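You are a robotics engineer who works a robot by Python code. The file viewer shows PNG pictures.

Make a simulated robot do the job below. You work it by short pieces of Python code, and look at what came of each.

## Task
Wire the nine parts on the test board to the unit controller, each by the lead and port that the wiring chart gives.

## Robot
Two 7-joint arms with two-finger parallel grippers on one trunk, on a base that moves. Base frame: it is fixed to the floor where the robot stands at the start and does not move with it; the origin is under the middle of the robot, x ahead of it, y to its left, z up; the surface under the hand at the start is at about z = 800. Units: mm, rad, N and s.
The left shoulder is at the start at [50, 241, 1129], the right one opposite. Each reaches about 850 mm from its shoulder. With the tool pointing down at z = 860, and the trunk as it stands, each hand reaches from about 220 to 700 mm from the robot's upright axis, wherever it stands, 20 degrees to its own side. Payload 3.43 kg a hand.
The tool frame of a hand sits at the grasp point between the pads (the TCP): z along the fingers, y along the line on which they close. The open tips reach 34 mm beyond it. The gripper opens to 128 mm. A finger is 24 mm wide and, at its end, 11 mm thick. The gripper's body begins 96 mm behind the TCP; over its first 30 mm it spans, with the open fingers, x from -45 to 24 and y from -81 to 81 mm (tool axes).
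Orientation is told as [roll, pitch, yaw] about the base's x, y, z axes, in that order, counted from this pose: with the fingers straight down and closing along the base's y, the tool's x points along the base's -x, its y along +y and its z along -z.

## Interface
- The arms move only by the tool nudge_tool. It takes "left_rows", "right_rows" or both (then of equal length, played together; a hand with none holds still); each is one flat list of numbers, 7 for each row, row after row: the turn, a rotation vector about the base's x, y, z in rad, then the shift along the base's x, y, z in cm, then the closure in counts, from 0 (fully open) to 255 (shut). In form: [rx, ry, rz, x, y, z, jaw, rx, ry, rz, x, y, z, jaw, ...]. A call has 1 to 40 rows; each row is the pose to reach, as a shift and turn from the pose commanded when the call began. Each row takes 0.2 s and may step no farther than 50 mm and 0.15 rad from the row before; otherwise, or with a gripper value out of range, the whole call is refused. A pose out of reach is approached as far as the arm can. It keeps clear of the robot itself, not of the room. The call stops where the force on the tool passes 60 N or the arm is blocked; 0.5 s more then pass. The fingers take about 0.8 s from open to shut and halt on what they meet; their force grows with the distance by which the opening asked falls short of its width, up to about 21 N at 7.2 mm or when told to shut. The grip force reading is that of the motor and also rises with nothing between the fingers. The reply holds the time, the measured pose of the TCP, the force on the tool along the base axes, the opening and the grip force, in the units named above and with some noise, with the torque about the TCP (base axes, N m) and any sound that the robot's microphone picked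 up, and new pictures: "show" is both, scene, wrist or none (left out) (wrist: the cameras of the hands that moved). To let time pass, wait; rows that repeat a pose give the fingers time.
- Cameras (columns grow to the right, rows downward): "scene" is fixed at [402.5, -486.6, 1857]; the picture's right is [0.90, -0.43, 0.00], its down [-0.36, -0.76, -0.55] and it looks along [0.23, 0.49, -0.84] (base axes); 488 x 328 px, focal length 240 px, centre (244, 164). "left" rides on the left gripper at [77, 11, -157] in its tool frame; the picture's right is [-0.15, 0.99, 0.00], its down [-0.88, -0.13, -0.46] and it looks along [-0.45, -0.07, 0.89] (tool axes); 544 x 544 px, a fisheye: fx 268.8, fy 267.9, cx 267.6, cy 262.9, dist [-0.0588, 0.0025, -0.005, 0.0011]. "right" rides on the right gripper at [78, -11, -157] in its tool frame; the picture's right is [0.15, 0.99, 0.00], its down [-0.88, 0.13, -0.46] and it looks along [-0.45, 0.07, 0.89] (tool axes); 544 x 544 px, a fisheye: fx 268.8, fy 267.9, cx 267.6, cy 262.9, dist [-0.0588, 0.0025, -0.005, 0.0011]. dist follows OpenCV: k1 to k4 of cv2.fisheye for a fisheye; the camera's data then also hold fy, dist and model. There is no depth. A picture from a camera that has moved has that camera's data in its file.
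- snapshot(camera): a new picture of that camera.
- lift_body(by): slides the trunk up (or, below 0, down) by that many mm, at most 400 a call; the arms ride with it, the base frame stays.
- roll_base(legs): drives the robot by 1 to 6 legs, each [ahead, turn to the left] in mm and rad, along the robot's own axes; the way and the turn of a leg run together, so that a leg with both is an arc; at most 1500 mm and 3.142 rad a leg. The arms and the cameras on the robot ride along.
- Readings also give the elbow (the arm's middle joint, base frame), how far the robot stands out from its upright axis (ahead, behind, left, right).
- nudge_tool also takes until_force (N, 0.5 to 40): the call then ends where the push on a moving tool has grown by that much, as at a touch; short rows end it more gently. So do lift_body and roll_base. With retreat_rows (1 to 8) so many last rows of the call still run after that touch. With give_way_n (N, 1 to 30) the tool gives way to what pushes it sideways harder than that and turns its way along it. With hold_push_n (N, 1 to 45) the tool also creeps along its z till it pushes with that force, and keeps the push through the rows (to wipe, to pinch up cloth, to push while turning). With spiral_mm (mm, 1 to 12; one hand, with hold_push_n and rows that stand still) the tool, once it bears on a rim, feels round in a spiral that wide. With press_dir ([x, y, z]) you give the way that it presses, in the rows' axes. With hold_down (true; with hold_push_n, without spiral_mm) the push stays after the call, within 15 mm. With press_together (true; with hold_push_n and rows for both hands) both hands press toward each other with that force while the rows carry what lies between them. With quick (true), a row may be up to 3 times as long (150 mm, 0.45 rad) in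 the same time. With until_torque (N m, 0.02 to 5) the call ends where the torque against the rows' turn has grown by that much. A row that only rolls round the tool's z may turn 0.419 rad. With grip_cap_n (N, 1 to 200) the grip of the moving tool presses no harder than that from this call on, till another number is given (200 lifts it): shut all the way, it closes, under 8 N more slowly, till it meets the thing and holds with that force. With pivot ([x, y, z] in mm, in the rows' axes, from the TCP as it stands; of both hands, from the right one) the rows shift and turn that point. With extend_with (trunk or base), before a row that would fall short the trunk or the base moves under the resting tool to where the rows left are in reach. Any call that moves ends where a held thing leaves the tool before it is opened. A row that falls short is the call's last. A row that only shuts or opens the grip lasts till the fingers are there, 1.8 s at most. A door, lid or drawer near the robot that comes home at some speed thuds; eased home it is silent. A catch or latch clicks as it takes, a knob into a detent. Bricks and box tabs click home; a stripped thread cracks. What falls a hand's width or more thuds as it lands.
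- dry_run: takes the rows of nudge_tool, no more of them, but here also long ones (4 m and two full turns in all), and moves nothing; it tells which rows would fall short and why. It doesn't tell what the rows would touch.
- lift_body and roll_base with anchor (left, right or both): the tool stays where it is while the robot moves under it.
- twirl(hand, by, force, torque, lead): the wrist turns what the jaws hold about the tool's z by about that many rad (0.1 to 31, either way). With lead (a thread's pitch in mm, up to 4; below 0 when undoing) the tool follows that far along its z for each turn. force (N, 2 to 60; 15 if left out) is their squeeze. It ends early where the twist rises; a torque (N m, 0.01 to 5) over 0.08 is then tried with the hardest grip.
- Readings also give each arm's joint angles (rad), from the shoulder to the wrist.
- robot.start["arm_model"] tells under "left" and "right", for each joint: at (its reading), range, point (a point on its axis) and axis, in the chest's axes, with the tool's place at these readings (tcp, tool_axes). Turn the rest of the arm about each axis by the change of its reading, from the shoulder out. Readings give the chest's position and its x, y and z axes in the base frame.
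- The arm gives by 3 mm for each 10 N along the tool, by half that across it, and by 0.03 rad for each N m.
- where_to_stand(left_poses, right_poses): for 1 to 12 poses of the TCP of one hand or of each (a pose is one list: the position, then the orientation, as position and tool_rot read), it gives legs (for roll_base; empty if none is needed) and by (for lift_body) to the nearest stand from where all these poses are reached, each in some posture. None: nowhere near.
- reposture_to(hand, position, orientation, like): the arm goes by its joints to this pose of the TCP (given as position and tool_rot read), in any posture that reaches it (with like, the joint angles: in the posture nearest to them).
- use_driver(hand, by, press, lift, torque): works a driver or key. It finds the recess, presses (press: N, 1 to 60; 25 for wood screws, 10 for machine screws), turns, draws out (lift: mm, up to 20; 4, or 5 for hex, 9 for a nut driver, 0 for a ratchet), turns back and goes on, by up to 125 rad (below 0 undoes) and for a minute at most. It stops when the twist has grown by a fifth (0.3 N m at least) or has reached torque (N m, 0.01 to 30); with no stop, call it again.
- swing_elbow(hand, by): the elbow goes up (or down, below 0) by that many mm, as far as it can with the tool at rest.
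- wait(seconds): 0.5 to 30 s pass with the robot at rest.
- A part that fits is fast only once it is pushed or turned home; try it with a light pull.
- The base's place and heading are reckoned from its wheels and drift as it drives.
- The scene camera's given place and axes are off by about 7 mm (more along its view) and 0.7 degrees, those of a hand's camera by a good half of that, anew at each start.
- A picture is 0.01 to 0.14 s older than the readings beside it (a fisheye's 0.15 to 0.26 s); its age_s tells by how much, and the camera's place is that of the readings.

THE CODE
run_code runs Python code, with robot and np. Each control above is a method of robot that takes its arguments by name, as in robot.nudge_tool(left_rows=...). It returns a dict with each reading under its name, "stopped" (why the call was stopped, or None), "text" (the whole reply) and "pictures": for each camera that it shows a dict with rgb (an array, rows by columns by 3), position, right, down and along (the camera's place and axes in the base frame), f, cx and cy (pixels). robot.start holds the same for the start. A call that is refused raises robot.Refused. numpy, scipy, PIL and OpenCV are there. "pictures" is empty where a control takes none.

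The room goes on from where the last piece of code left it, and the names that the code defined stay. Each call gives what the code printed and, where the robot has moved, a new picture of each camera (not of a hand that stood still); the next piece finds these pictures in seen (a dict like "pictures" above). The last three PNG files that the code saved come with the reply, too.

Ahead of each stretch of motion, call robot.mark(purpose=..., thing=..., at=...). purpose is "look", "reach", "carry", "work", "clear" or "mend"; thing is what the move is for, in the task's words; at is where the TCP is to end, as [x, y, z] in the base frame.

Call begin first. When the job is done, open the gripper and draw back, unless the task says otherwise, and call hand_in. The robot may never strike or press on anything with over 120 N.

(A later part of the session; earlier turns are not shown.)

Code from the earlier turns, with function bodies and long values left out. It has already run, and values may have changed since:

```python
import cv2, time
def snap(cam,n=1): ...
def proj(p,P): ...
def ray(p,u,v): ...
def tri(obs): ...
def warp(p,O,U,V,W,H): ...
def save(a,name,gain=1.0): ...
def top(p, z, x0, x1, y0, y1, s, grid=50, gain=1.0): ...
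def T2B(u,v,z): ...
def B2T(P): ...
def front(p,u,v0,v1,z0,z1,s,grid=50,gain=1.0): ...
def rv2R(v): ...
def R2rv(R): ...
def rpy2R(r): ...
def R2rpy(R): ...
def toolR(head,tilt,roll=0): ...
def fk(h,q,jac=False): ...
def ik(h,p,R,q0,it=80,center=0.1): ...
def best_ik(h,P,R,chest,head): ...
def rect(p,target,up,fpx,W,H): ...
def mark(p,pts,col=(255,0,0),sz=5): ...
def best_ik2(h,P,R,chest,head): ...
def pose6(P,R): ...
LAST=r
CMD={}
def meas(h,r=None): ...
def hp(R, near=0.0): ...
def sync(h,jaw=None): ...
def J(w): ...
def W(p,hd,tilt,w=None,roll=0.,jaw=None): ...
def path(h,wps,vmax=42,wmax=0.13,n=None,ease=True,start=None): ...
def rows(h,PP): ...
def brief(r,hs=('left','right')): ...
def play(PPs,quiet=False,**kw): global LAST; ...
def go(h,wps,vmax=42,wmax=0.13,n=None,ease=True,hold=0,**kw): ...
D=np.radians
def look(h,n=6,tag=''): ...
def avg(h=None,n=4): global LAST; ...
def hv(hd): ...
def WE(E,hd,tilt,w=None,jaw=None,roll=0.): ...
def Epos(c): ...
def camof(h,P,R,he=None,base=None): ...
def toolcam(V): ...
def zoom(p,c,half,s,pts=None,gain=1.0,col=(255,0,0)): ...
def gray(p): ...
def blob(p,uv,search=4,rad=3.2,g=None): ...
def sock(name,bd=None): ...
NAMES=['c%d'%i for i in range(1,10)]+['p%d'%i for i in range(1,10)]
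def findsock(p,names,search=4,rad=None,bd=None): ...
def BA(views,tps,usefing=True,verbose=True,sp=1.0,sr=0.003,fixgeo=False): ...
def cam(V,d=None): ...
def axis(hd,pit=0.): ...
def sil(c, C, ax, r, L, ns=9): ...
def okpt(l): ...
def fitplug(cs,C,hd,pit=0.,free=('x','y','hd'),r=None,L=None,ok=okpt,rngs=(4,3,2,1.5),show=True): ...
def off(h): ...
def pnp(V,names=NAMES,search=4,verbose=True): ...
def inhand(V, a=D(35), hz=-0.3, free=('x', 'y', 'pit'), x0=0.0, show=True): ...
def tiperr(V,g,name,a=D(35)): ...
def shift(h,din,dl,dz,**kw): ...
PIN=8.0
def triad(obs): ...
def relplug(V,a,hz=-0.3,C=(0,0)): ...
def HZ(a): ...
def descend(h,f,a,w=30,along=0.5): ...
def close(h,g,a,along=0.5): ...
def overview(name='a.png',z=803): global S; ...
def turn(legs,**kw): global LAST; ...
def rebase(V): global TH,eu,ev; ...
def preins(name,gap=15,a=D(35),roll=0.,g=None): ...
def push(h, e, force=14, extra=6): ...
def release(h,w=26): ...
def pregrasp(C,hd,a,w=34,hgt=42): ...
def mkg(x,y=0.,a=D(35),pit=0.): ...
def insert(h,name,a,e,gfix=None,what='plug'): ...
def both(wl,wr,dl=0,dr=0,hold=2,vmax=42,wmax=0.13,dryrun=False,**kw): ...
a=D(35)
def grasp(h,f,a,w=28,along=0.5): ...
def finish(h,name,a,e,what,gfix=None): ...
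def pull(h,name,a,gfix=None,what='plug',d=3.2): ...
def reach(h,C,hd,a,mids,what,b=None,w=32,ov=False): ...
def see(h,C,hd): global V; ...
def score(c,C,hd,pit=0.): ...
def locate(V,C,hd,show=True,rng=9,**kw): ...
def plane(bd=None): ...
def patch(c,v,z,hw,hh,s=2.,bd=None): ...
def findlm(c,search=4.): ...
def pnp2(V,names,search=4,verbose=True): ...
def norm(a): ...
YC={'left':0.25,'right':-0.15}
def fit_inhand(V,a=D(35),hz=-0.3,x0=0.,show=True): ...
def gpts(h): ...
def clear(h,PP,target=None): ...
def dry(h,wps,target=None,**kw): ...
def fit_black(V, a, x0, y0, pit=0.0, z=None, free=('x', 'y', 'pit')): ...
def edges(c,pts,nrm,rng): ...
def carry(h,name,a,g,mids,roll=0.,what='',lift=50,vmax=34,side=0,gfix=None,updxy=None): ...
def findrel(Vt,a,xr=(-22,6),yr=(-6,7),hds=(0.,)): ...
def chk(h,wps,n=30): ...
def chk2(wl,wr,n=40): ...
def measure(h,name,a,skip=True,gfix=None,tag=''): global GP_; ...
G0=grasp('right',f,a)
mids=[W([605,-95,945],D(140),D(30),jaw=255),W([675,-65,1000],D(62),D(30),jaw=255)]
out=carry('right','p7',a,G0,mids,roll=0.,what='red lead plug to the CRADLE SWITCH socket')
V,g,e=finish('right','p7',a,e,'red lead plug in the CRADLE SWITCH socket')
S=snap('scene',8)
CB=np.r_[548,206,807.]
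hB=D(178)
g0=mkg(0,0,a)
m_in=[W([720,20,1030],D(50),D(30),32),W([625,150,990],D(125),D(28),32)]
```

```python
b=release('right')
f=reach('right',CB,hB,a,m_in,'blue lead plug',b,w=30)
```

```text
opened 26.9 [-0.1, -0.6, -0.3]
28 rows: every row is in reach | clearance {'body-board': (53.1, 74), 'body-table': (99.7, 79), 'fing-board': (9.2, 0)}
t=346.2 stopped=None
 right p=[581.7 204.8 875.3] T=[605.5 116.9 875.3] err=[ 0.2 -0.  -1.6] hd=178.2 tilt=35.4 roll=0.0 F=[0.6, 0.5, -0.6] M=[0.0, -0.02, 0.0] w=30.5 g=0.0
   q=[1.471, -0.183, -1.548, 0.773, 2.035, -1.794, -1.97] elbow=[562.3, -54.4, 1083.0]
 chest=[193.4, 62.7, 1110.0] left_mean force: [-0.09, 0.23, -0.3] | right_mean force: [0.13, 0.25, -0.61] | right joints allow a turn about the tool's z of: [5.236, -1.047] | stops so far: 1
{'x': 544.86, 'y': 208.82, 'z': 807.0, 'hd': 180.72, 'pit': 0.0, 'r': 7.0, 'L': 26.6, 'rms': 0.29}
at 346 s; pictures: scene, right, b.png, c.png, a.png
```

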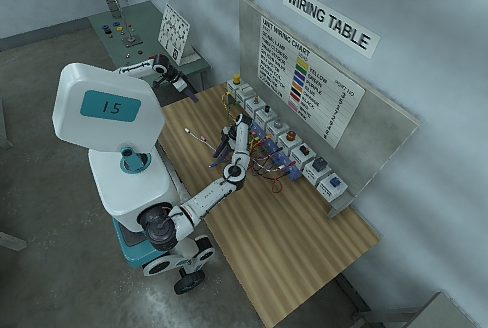

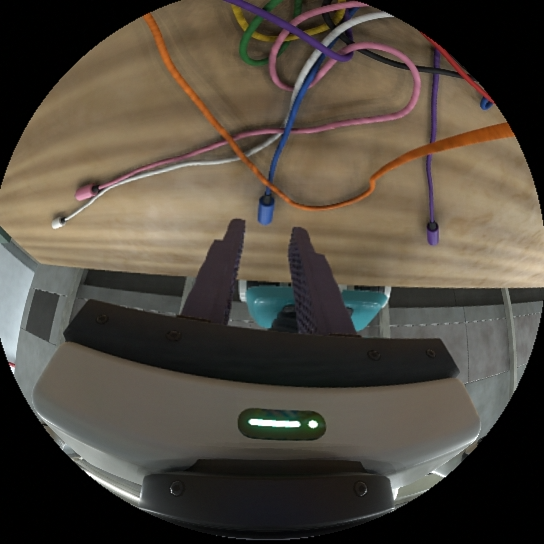

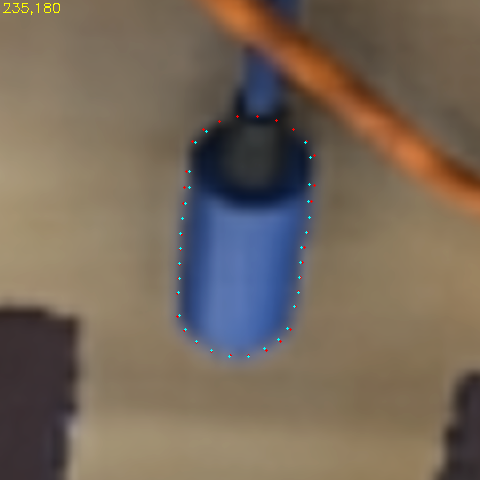

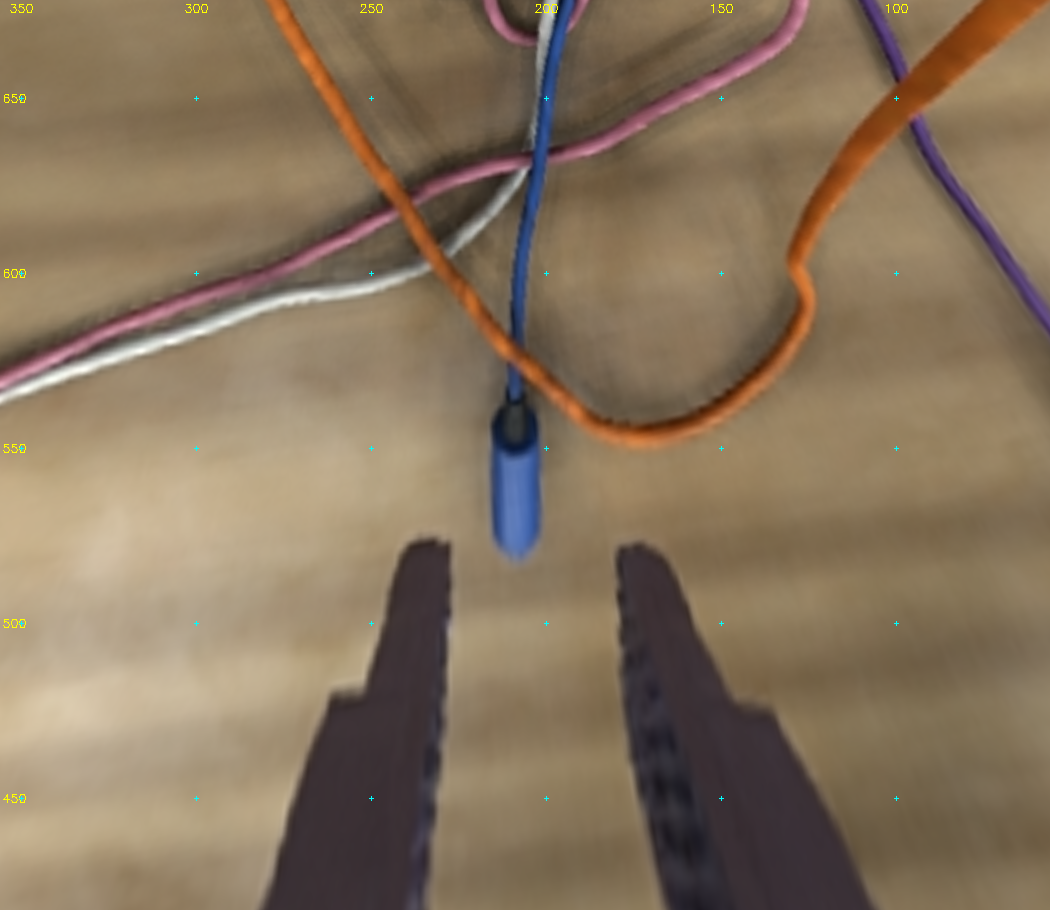

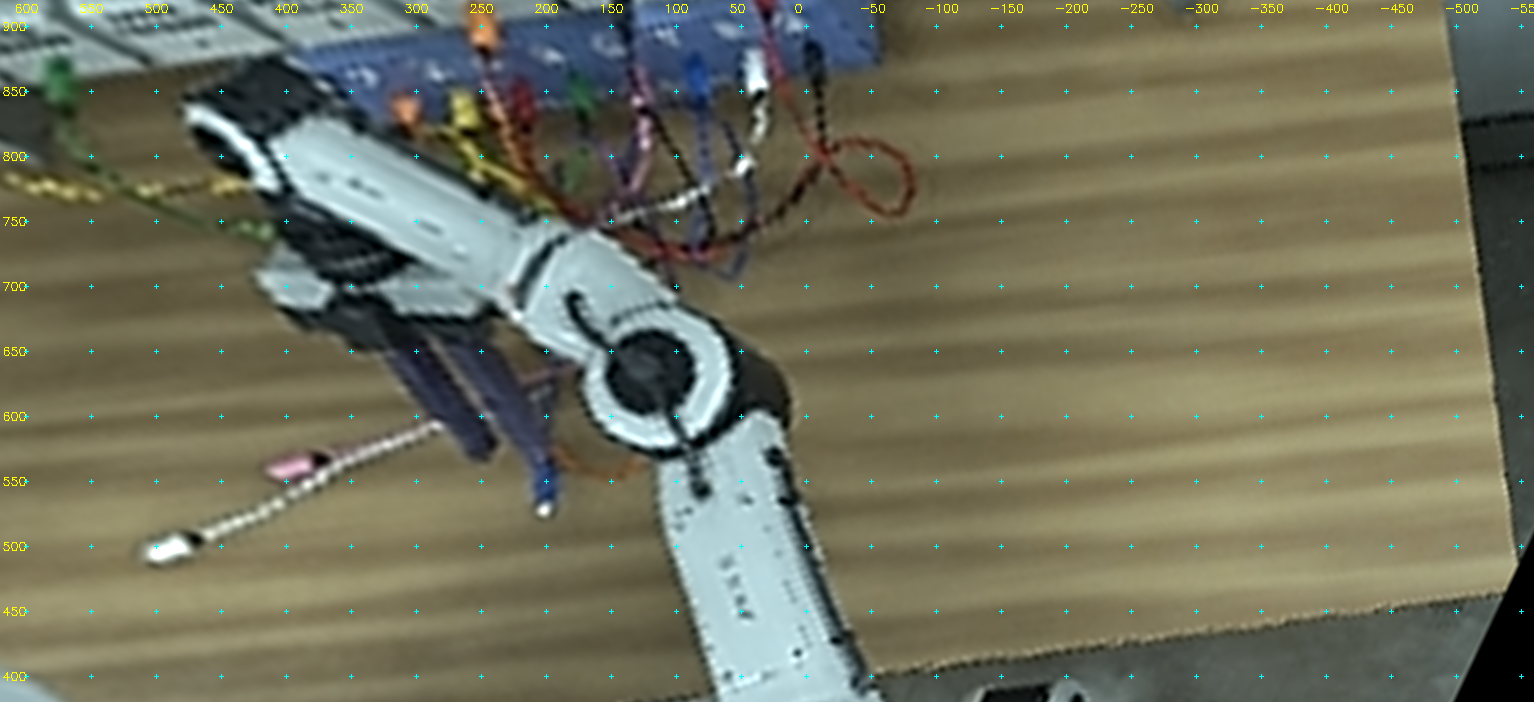

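```python
def descend2(h,f,a,w=22,along=1.5,ahead=3):
    hd=f['hd']; hd+=2*np.pi*np.round((CMD[h][3]-hd)/(2*np.pi))
    Eg=np.r_[f['C'][:2],800.7+12*np.sin(a)]+along*hv(hd)
    go(h,[WE(Eg+[0,0,15]+ahead*hv(hd),hd,a,w),WE(Eg+[0,0,3.5],hd,a,w)],vmax=14,quiet=True)
    c0=CMD[h].copy()
    r=play({h:np.array([c0+np.r_[0,0,-0.7*k,0,0,0,0] for k in range(1,11)])},until_force=1.5)
    CMD[h][3:6]=c0[3:6]
    V=look(h,4,'touch'); g=findrel(V,a,(-7,4),(-3,4)); print('E',np.round(Epos(CMD[h]),1),'aim',np.round(Eg,1))
    return V,g
Vt,g=descend2('right',f,a,w=23,along=1.0,ahead=2)
save(g['im'],'b.png',1.2)
```

```text
t=349.8 stopped=stopped in row 7 (right hand): the force on the tool changed by as much as was asked; the commanded pose now lies on the row's line, as far along as the tool got
 right p=[564.1 209.  834.9] T=[588.7 123.7 834.9] err=[ 0.7 -0.1  3. ] hd=180.6 tilt=35.4 roll=0.2 F=[-0.2, -0.9, -0.4] M=[-0.01, 0.04, -0.02] w=23.6 g=0.1
   q=[1.398, -0.208, -1.597, 0.782, 1.998, -1.735, -2.011] elbow=[554.1, -50.5, 1063.6]
 chest=[191.9, 62.4, 1115.2] right joints allow a turn about the tool's z of: [5.236, -0.873] | stops so far: 1 | stopped in row 7 (right hand): the force on the tool changed by as much as was asked; the commanded pose now lies on the row's line, as far along as the tool got
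{'x': -0.58, 'y': 0.94, 'z': -0.28, 'hd': 0.13, 'pit': 0.0, 'r': 7.0, 'L': 26.6, 'rms': 0.32}
E [544.6 208.8 807. ] aim [543.9 208.8 807.6]
at 350 s; pictures: scene, right, b.png
```

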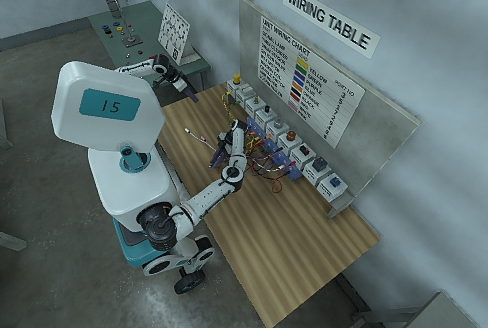

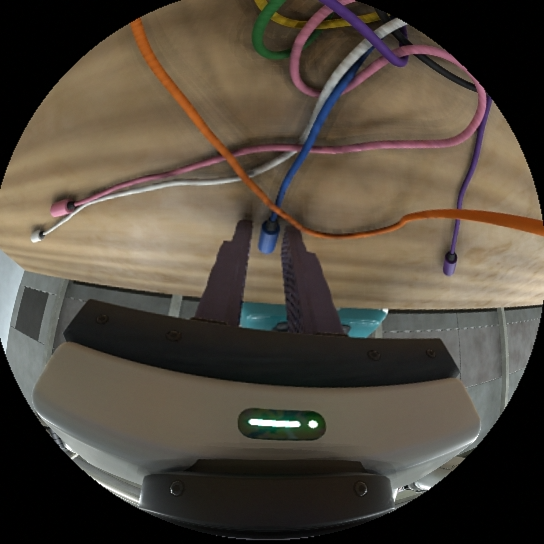

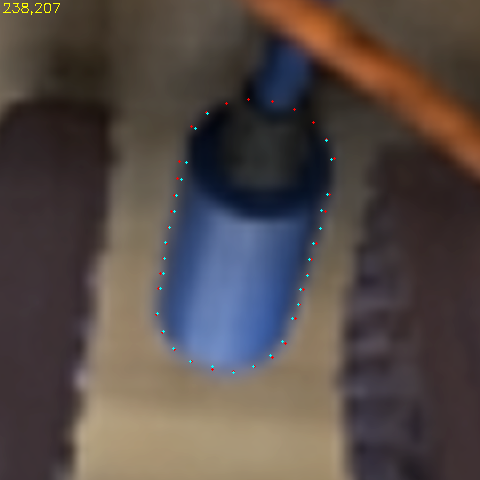

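```python
c1=CMD['right'].copy(); c1[6]=255
r=play({'right':np.array([c1,c1,c1])})
V=look('right',4,'gripped'); G0=fit_inhand(V,a,HZ(a)); save(G0['im'],'b.png',1.2)
```

```text
t=350.8 stopped=None
 right p=[564.1 209.  834.9] T=[588.7 123.7 834.9] err=[0. 0. 0.] hd=180.6 tilt=35.4 roll=0.2 F=[0.2, 0.2, -0.1] M=[0.0, 0.0, 0.01] w=12.7 g=21.0
   q=[1.398, -0.208, -1.597, 0.782, 1.998, -1.735, -2.011] elbow=[554.1, -50.5, 1063.6]
 chest=[191.9, 62.4, 1115.2] left_mean force: [0.07, 0.03, 0.16] | right_mean force: [0.05, 0.16, 0.11] | right joints allow a turn about the tool's z of: [5.236, -0.873] | stops so far: 1
in hand {'x': -1.31, 'y': 0.02, 'z': -0.28, 'hd': 0.0, 'pit': -1.28, 'rms': 0.4} tip [20.68  0.02 -0.78]
at 351 s; pictures: scene, right, b.png
```

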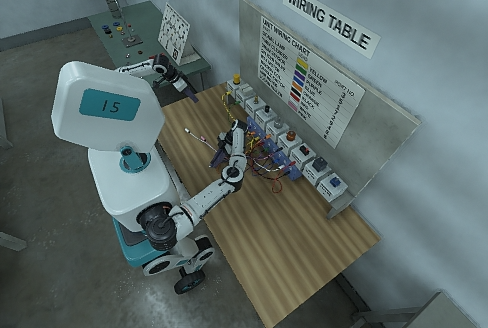

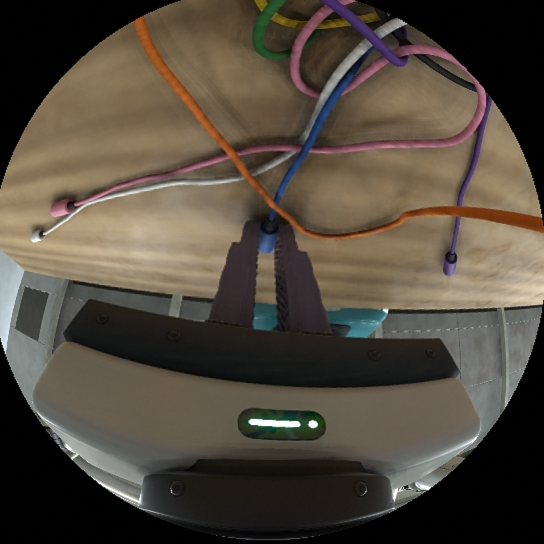

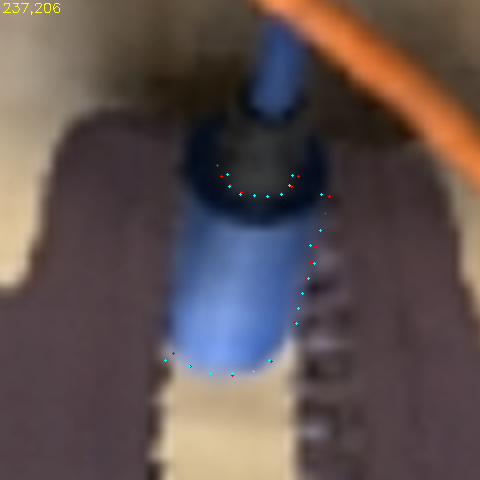

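```python
mids=[WE([555,290,835],D(140),a,jaw=255),WE([635,330,895],D(80),D(33),jaw=255),WE([715,295,965],D(30),a,jaw=255)]
out=carry('right','p4',a,G0,mids,roll=D(8),what='blue lead plug to the SPLICER VALVE socket',lift=10,updxy=np.r_[-5.,20.])
overview()
```

```text
29 rows: every row is in reach | clearance {'body-board': (73.9, 5), 'body-table': (105.8, 0), 'fing-board': (-6.1, 79)}
t=351.8 stopped=None
 right p=[559.3 234.8 846.3] T=[587.8 149.9 846.3] err=[-220.4  -11.4 -133.2] hd=179.7 tilt=35.4 roll=0.2 F=[0.7, -0.2, 0.3] M=[0.05, -0.02, 0.02] w=12.7 g=20.8
   q=[1.41, -0.307, -1.574, 0.658, 1.993, -1.758, -2.009] elbow=[543.6, -20.6, 1068.7]
 chest=[191.9, 62.5, 1115.2] right hand out of reach, approached as far as the arm can: row 2 (row 2: the arm would meet the robot's body; short by 4.0 mm and 0.0 rad) | right joints allow a turn about the tool's z of: [1.396, -0.873] | stops so far: 1
Traceback (most recent call last):
  File "code102", line 5, in measure
    pnp2(V,[n for n in NAMES if n not in DONE and not(skip and n==name)],verbose=False)
    ~~~~^^^^^^^^^^^^^^^^^^^^^^^^^^^^^^^^^^^^^^^^^^^^^^^^^^^^^^^^^^^^^^^^^^^^^^^^^^^^^^^
  File "code53", line 43, in pnp2
    s=least_squares(res,V['dv'],loss='cauchy',f_scale=fs/0.15,x_scale=[1,1,1,.003,.003,.003]); V['dv']=s.x
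  File "code53", line 42, in <lambda>
    res=lambda d: np.r_[((proj(cam(V,d),X)-U)/sg).ravel(),d[:3]/3,d[3:]/0.004]
                          ~~~~^^^^^^^^^^^^
  File "code2", line 23, in proj
    return uv.reshape(sh+(2,))
           ~~~~~~~~~~^^^^^^^^^
ValueError: cannot reshape array of size 0 into shape (2,)
at 352 s; pictures: scene, right
```

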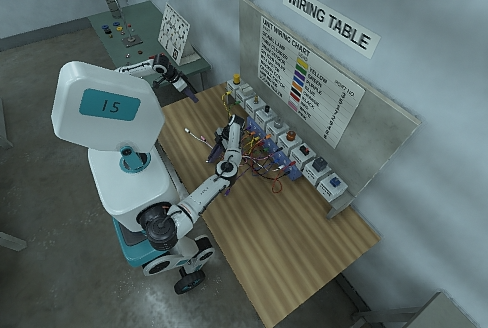

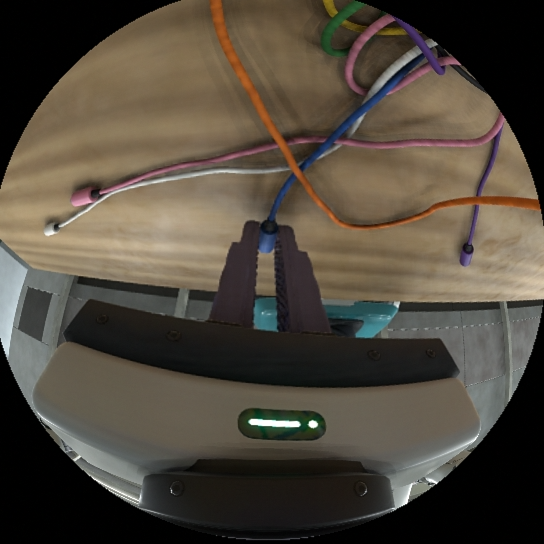

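```python
sync('right',255); print(CMD['right'])
def carry2(h,name,a,g,wps0,roll=0.,what='',vmax=34,gfix=None,dryonly=False,**kw):
    g0=mkg(g['x'],0,a) if gfix is None else gfix
    m2=preins(name,55,a,roll,g0); m2[2]+=20
    wps=list(wps0)+[m2,preins(name,26,a,roll,g0),preins(name,12,a,roll,g0)]
    t=dry(h,wps+[preins(name,-17,a,roll,g0)],vmax=vmax,target=name)
    if 'every row is in reach' not in t['text'] or dryonly: return None
    robot.mark(purpose='carry',thing=what,at=[float(x) for x in preins(name,-PIN,a,roll)[:3]])
    r=go(h,wps,vmax=vmax,hold=2,**kw)
    if r['stopped'] or 'out of reach' in r['text']:
        sync(h,255); print('ended early'); return None
    V,g,e=measure(h,name,a,skip=False,gfix=gfix)
    c=cam(V); im=zoom(c,(268,245),60,8,proj(c,[sock(n) for n in NAMES]),1.3)
    if 'im' in g: im=np.hstack([im,np.vstack([g['im'],g['im']*0])])
    save(im,'c.png'); return V,g,e
mids=[WE([545,250,828],D(160),D(34),jaw=255),WE([575,295,850],D(122),a,jaw=255),WE([645,320,900],D(72),a,jaw=255),WE([720,290,965],D(28),a,jaw=255)]
carry2('right','p4',a,G0,mids,roll=D(8),dryonly=True)
# margin check: same path shifted 15 mm to the left
carry2('right','p4',a,G0,[m+np.r_[0,15,0,0,0,0,0] for m in mids],roll=D(8),dryonly=True)
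```

```text
[559.3        234.8        846.3          3.13589705   0.6180059    0.00407519 255.        ]
28 rows: every row is in reach | clearance {'body-board': (76.5, 0), 'body-table': (111.8, 0), 'fing-board': (-6.1, 79)}
28 rows: every row is in reach | clearance {'body-board': (76.1, 0), 'body-table': (111.8, 0), 'fing-board': (-6.1, 79)}
at 352 s; pictures: scene
```

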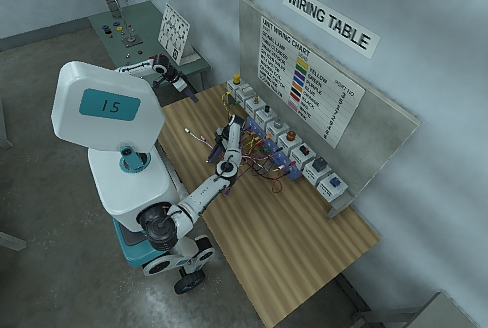

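```python
out=carry2('right','p4',a,G0,mids,roll=D(8),what='blue lead plug to the SPLICER VALVE socket')
overview()
```

```text
28 rows: every row is in reach | clearance {'body-board': (76.5, 0), 'body-table': (111.8, 0), 'fing-board': (-6.1, 79)}
t=357.6 stopped=None
 right p=[779.5 245.5 981.7] T=[807.1 128.1 981.7] err=[-0.2 -0.7  2.2] hd=8.7 tilt=34.9 roll=8.0 F=[-0.5, -0.4, -0.4] M=[-0.01, 0.02, -0.02] w=12.8 g=20.8
   q=[1.887, -0.096, -1.84, 1.164, 1.417, -1.117, 1.377] elbow=[560.8, -83.5, 1206.5]
 chest=[191.9, 62.4, 1115.0] left_mean force: [0.15, 0.23, 0.1] | right_mean force: [0.18, -0.04, -0.11] | right joints allow a turn about the tool's z of: [1.571, -4.363] | stops so far: 1
in hand {'x': -2.05, 'y': -0.0, 'z': -0.28, 'hd': 0.0, 'pit': -2.08, 'rms': 0.48} tip [19.93 -0.   -1.08]
 marks p3 l1 d2 d3 d4 d5 l5 l6 d7 d8 rms 0.21 dv [ 0.301  1.111 -1.029 -0.001  0.002 -0.001]
tip - socket (in, left, up) [-12.71   0.47   0.25] axis yaw/pitch deg [ 0.4 -2.2]
at 358 s; pictures: scene, right, c.png, a.png
```

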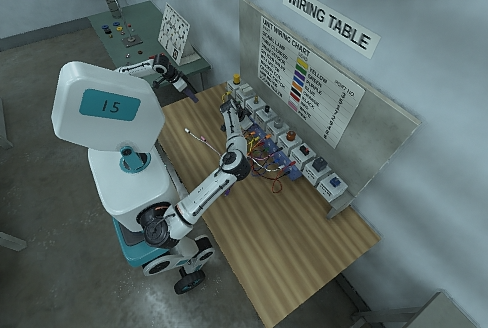

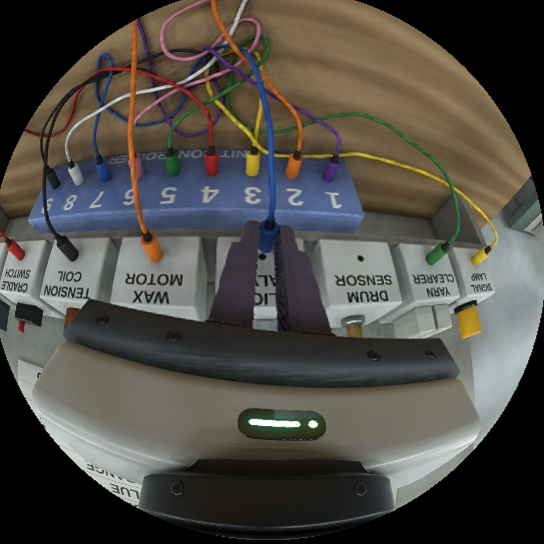

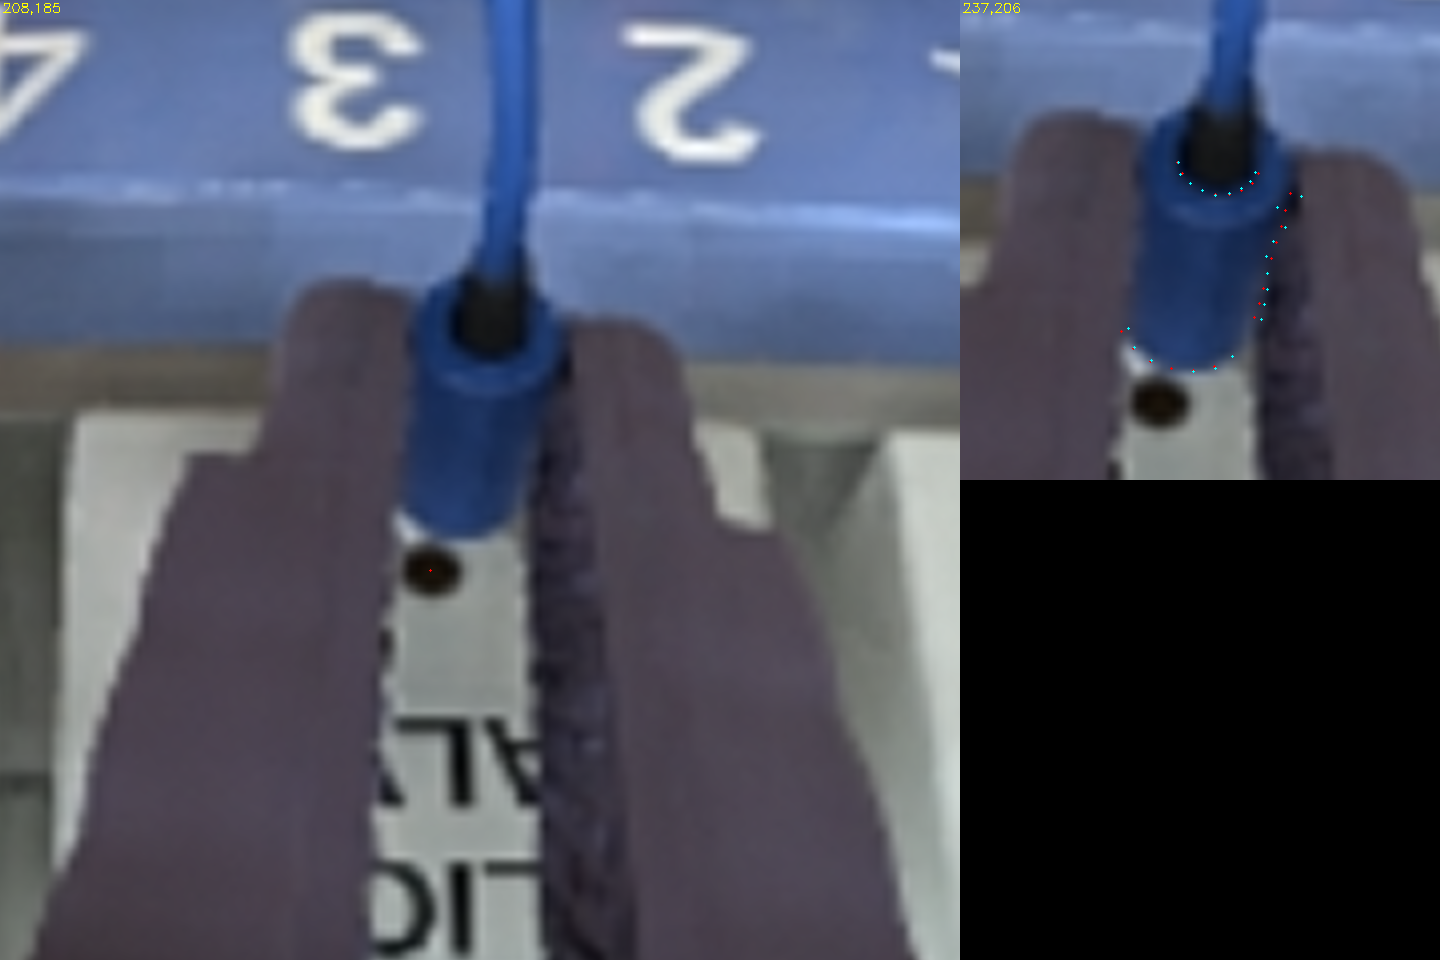

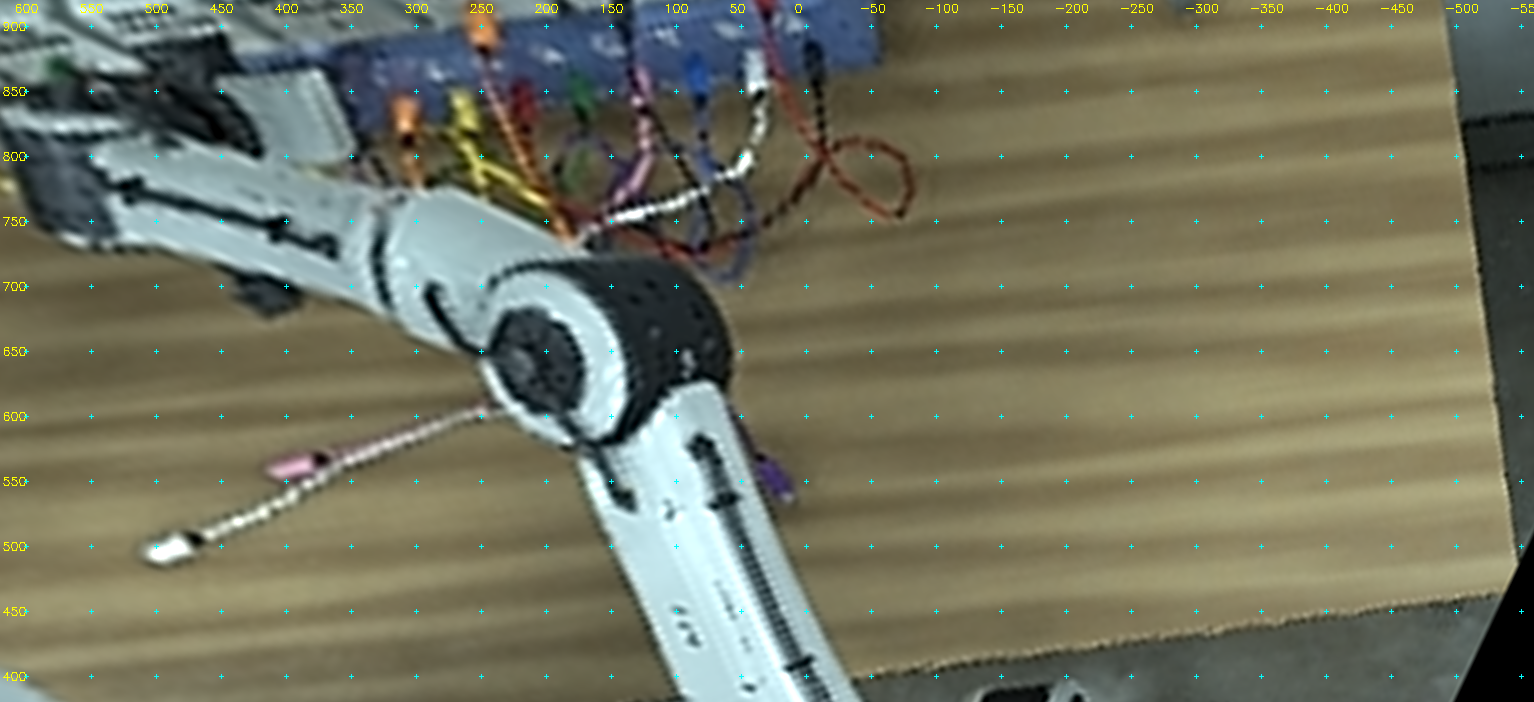

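```python
V,g,e=out
gf=mkg(-1.6,YC['right'],a,D(-1.0)); e=tiperr(V,gf,'p4',a)
V,g,e=finish('right','p4',a,e,'blue lead plug in the SPLICER VALVE socket',gf)
g2=fit_inhand(V,a,HZ(a),x0=-1.6)
V=look('right',8,'tangle')
save(top(cam(V),806,620,880,-60,400,3.4,gain=1.4),'b.png')
V2=look('left',8,'tangle')
im=V2['rgb'][50:330,0:300].astype(np.float32)
save(np.clip(cv2.resize(im,None,fx=4,fy=4,interpolation=cv2.INTER_CUBIC)*1.2,0,255).astype(np.uint8),'a.png')
```

```text
tip - socket (in, left, up) [-12.24   0.37   0.66] axis yaw/pitch deg [ 0.3 -1.2]
 marks p3 d1 l1 d2 d3 d4 d5 l5 l6 d7 d8 rms 0.40 dv [-0.616  0.246 -0.462  0.001  0.001 -0.001]
tip - socket (in, left, up) [-4.39 -0.4  -0.27] axis yaw/pitch deg [ 0.3 -1.2]
t=362.2 stopped=stopped in row 14 (right hand): the force on the tool changed by as much as was asked; the commanded pose now lies on the row's line, as far along as the tool got
 right p=[799.5 249.7 980.6] T=[827.5 129.3 980.6] err=[-9.8 -0.8  1.5] hd=8.5 tilt=34.7 roll=7.7 F=[-3.8, -1.4, 0.5] M=[-0.03, 0.07, -0.08] w=12.7 g=21.1
   q=[1.85, -0.129, -1.822, 1.042, 1.428, -1.115, 1.286] elbow=[558.0, -75.1, 1194.0]
 chest=[191.6, 62.2, 1115.0] right joints allow a turn about the tool's z of: [1.745, -4.189] | heard: snap | stops so far: 1 | stopped in row 14 (right hand): the force on the tool changed by as much as was asked; the commanded pose now lies on the row's line, as far along as the tool got
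 marks p3 d1 l1 d2 d3 d4 d5 l5 l6 d7 d8 rms 0.44 dv [ 0.245 -0.315 -0.173  0.     0.008  0.001]
tip - socket (in, left, up) [7.62 0.11 0.02] axis yaw/pitch deg [ 0.3 -1.7]
pull: force along pin 2.4 N, side 1.7, up -0.6 []
 marks p3 d1 l1 d2 d3 d4 d5 l5 l6 d7 d8 rms 0.42 dv [ 0.178 -0.383 -0.408  0.001  0.    -0.002]
tip - socket (in, left, up) [7.75 0.03 0.01] axis yaw/pitch deg [ 0.3 -0.8]
DONE ['c3', 'p1', 'c9', 'c7', 'c6', 'c8', 'c5', 'c1', 'p2', 'p6', 'c4', 'c2', 'p5', 'p7', 'p4']
in hand {'x': -1.79, 'y': 0.07, 'z': -0.28, 'hd': 0.0, 'pit': -1.59, 'rms': 0.46} tip [20.2   0.07 -0.89]
at 363 s; pictures: scene, right, c.png, b.png, a.png
```

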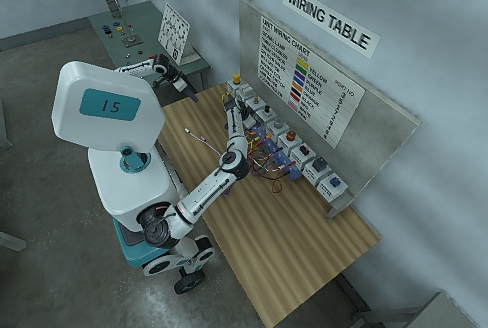

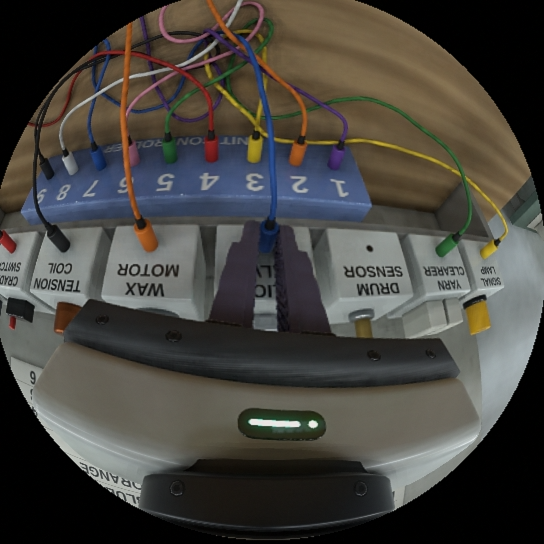

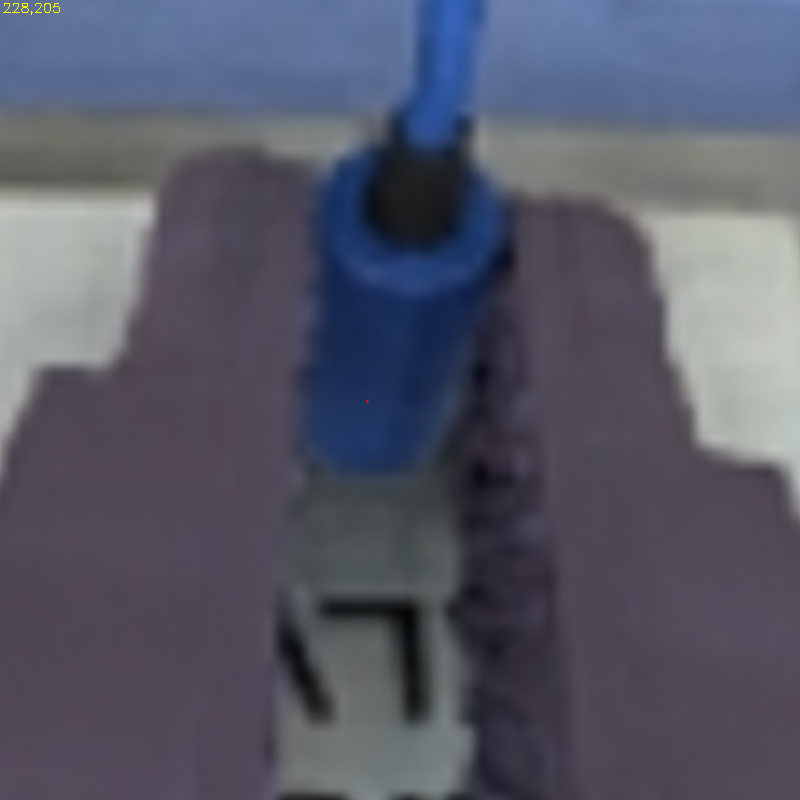

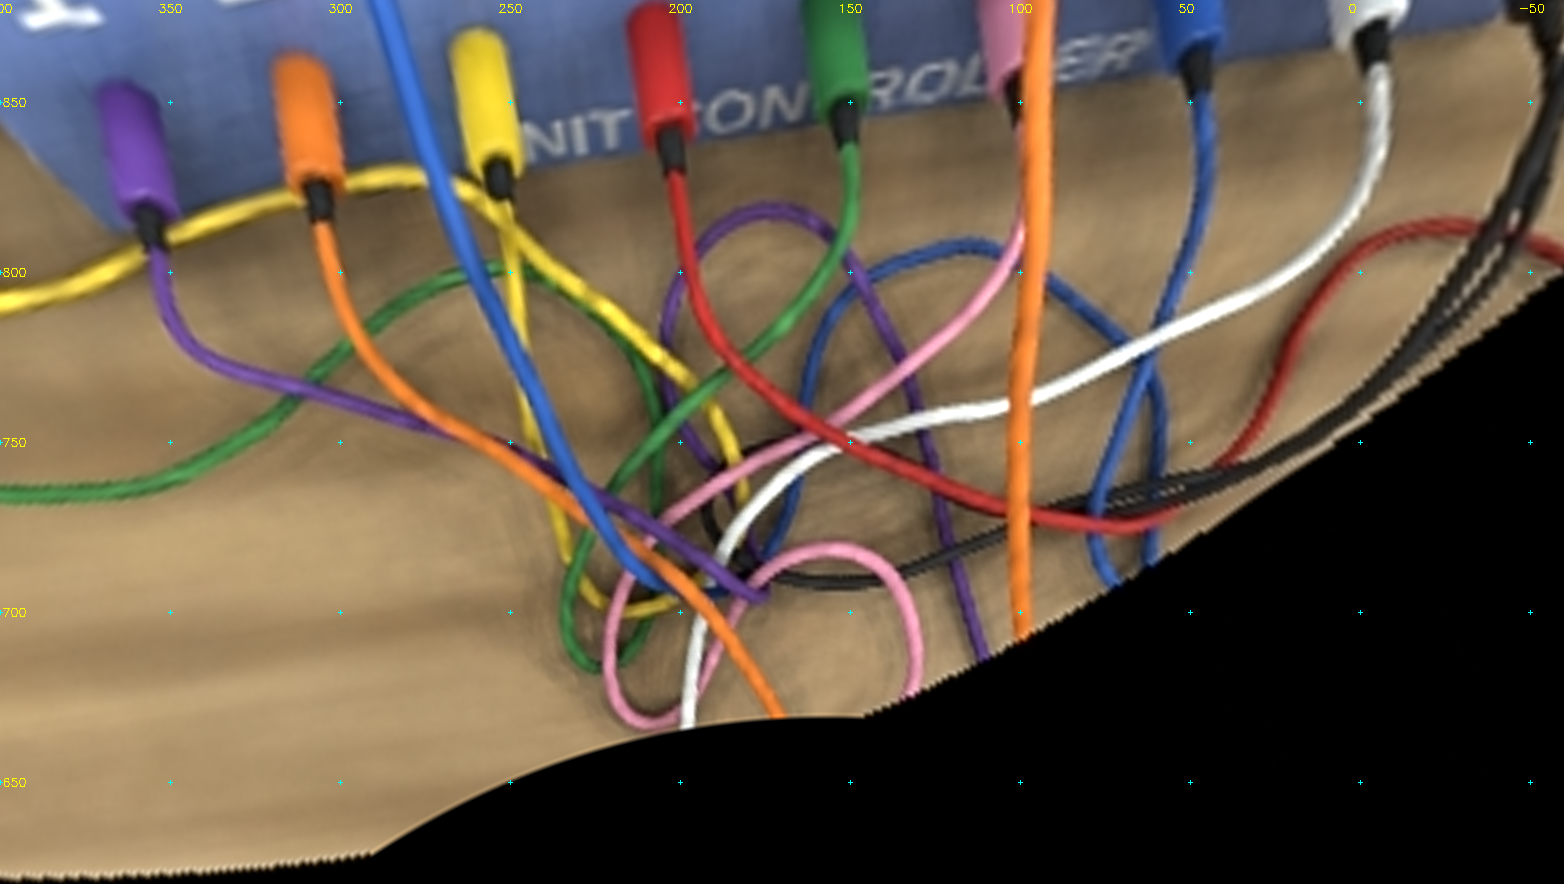

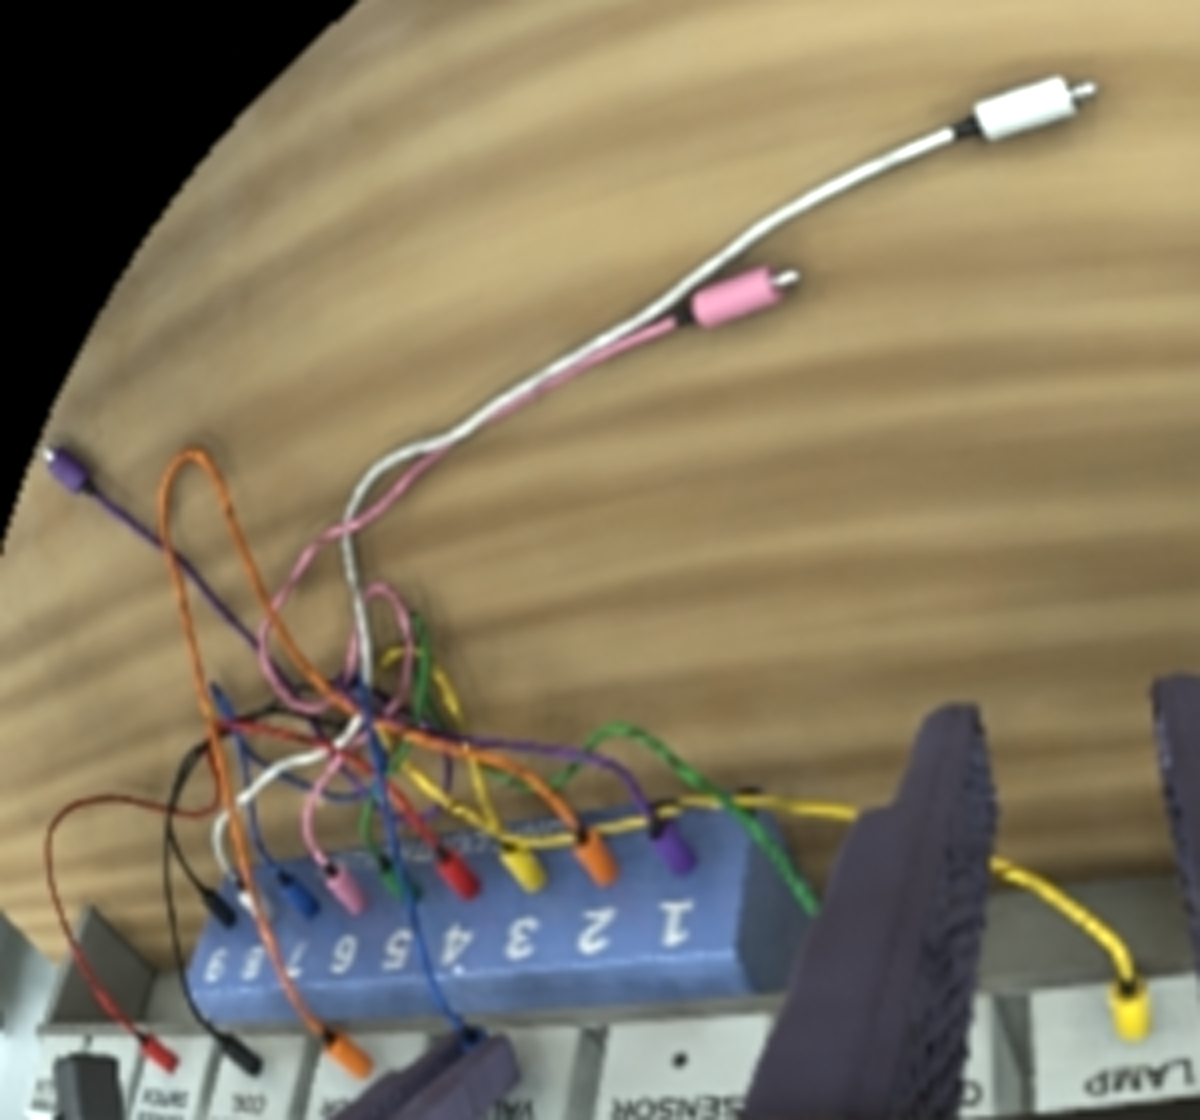

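```python
fp=locate(V2,[557,400],D(98),rng=15); fw=locate(V2,[490,494],D(105),rng=15)
save(np.hstack([fp['im'],fw['im']]),'b.png',1.0)
save(top(cam(V2),805,440,760,60,560,3,gain=1.2),'a.png')
for nm,ff in (('pink',fp),('white',fw)):
    C=ff['C']; hd=ff['hd']
    for tl in (35,45):
        wps=[W([700,260,1020],D(40),D(30),30),pregrasp(C,hd,D(tl),30),WE(C,hd,D(tl),30)]
        print(nm,tl,chk('right',wps)[:420])
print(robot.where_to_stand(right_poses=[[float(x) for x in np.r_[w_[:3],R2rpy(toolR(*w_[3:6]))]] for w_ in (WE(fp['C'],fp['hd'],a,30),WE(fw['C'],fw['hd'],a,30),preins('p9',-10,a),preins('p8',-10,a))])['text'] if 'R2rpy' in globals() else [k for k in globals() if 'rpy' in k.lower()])
```

```text
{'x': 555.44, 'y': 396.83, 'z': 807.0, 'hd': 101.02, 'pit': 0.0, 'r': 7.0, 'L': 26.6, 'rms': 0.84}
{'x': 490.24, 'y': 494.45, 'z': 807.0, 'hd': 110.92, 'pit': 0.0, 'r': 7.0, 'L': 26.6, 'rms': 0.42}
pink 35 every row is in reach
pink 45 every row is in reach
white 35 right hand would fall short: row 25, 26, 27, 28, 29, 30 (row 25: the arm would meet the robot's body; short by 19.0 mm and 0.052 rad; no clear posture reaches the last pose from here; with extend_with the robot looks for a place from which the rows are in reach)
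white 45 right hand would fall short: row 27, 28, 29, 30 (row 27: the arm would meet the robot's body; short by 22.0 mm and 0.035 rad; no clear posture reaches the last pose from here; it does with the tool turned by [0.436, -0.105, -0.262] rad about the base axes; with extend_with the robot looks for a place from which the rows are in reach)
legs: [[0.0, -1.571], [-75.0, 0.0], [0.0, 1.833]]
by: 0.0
at 363 s; pictures: scene, b.png, a.png
```

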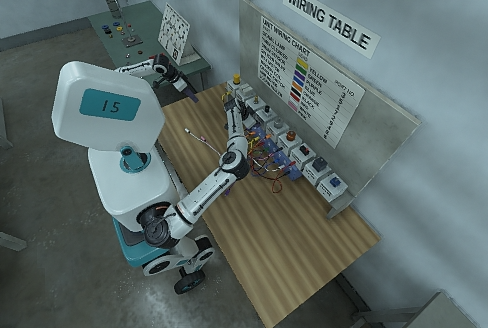

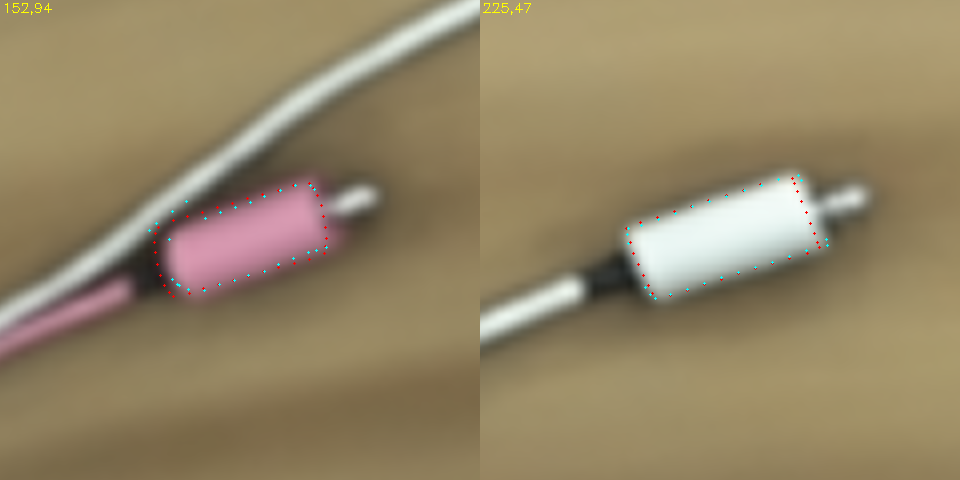

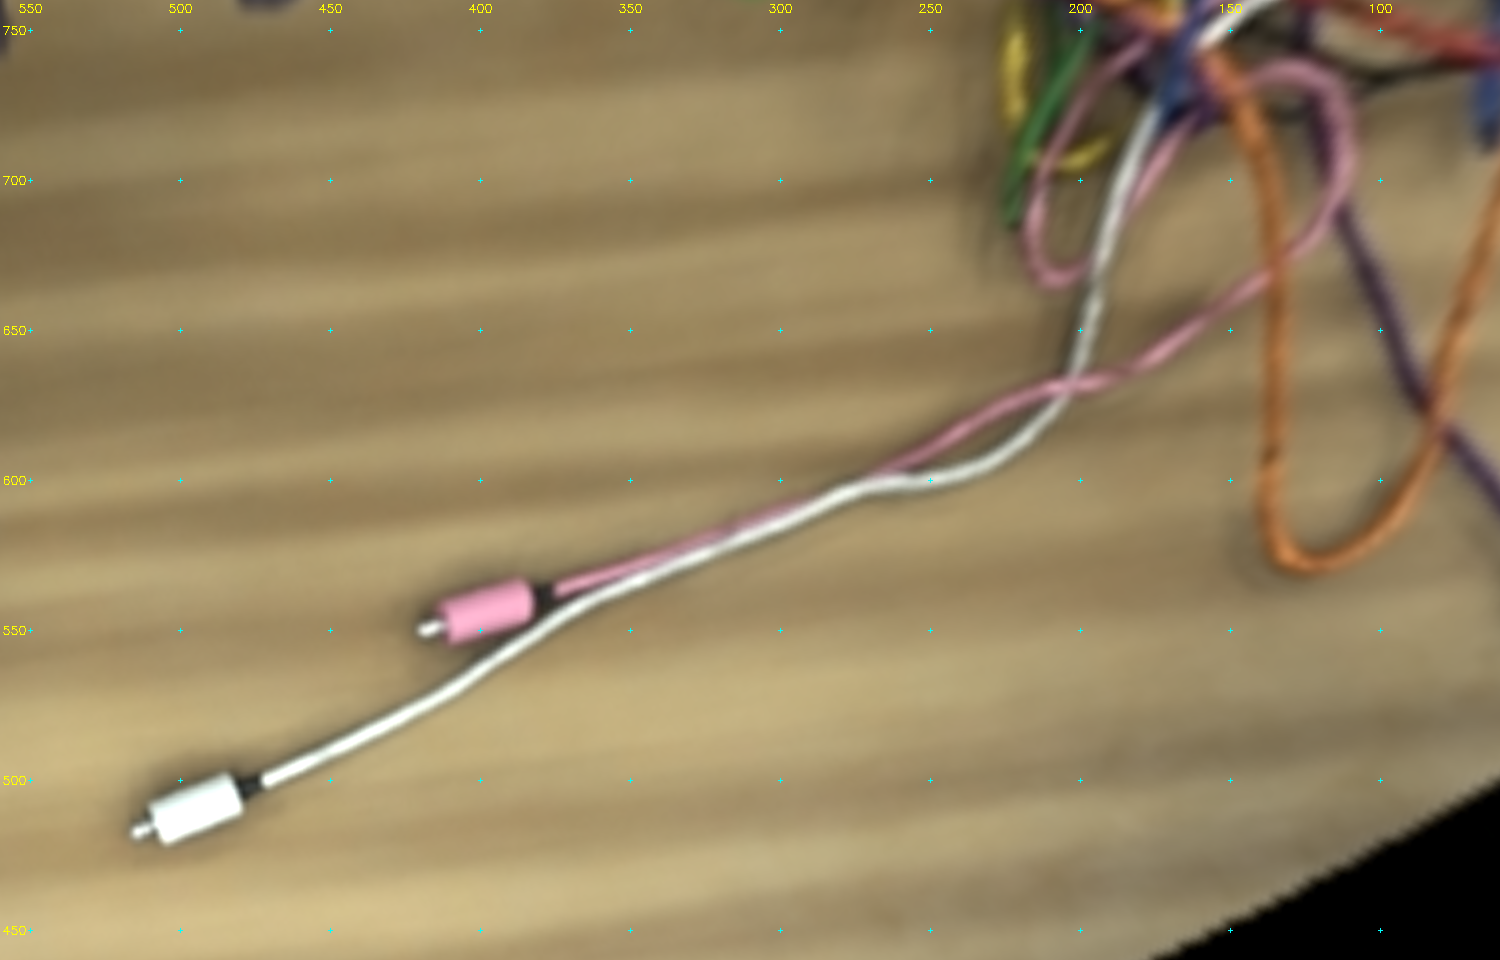

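```python
CP=np.r_[556,397,807.]; hP=D(103)
b=release('right')
pre=pregrasp(CP+34*hv(hP),hP,a,16,hgt=36)
wps=[b,W([700,290,1010],D(40),a,24),W([600,365,935],D(85),a,18),pre]
t=dry('right',wps+[WE(CP+36*hv(hP)+[0,15,0],hP,a,16)])
if 'every row is in reach' in t['text']:
    robot.mark(purpose='reach',thing='pink lead plug',at=[float(x) for x in WE(CP,hP,a,30)[:3]])
    r=go('right',wps,hold=2); f=see('right',CP,hP)
    save(top(cam(V),803,CP[0]-70,CP[0]+70,CP[1]-70,CP[1]+110,7,grid=10,gain=1.1),'c.png')
```

```text
opened 25.7 [-0.1, 0.2, -0.2]
18 rows: right hand would fall short: row 17, 18 (row 17: the arm would meet the robot's body; short by 19.0 mm and 0.0 rad; no clear posture reaches the last pose from here; it does with the tool turned by [0.262, 0.052, 0.0] rad about the base axes; with extend_with the robot looks for a place from which the rows are in reach) | clearance {'body-board': (97.8, 0), 'body-table': (99.7, 79), 'fing-board': (6.6, 0)}
at 364 s; pictures: scene, right
```

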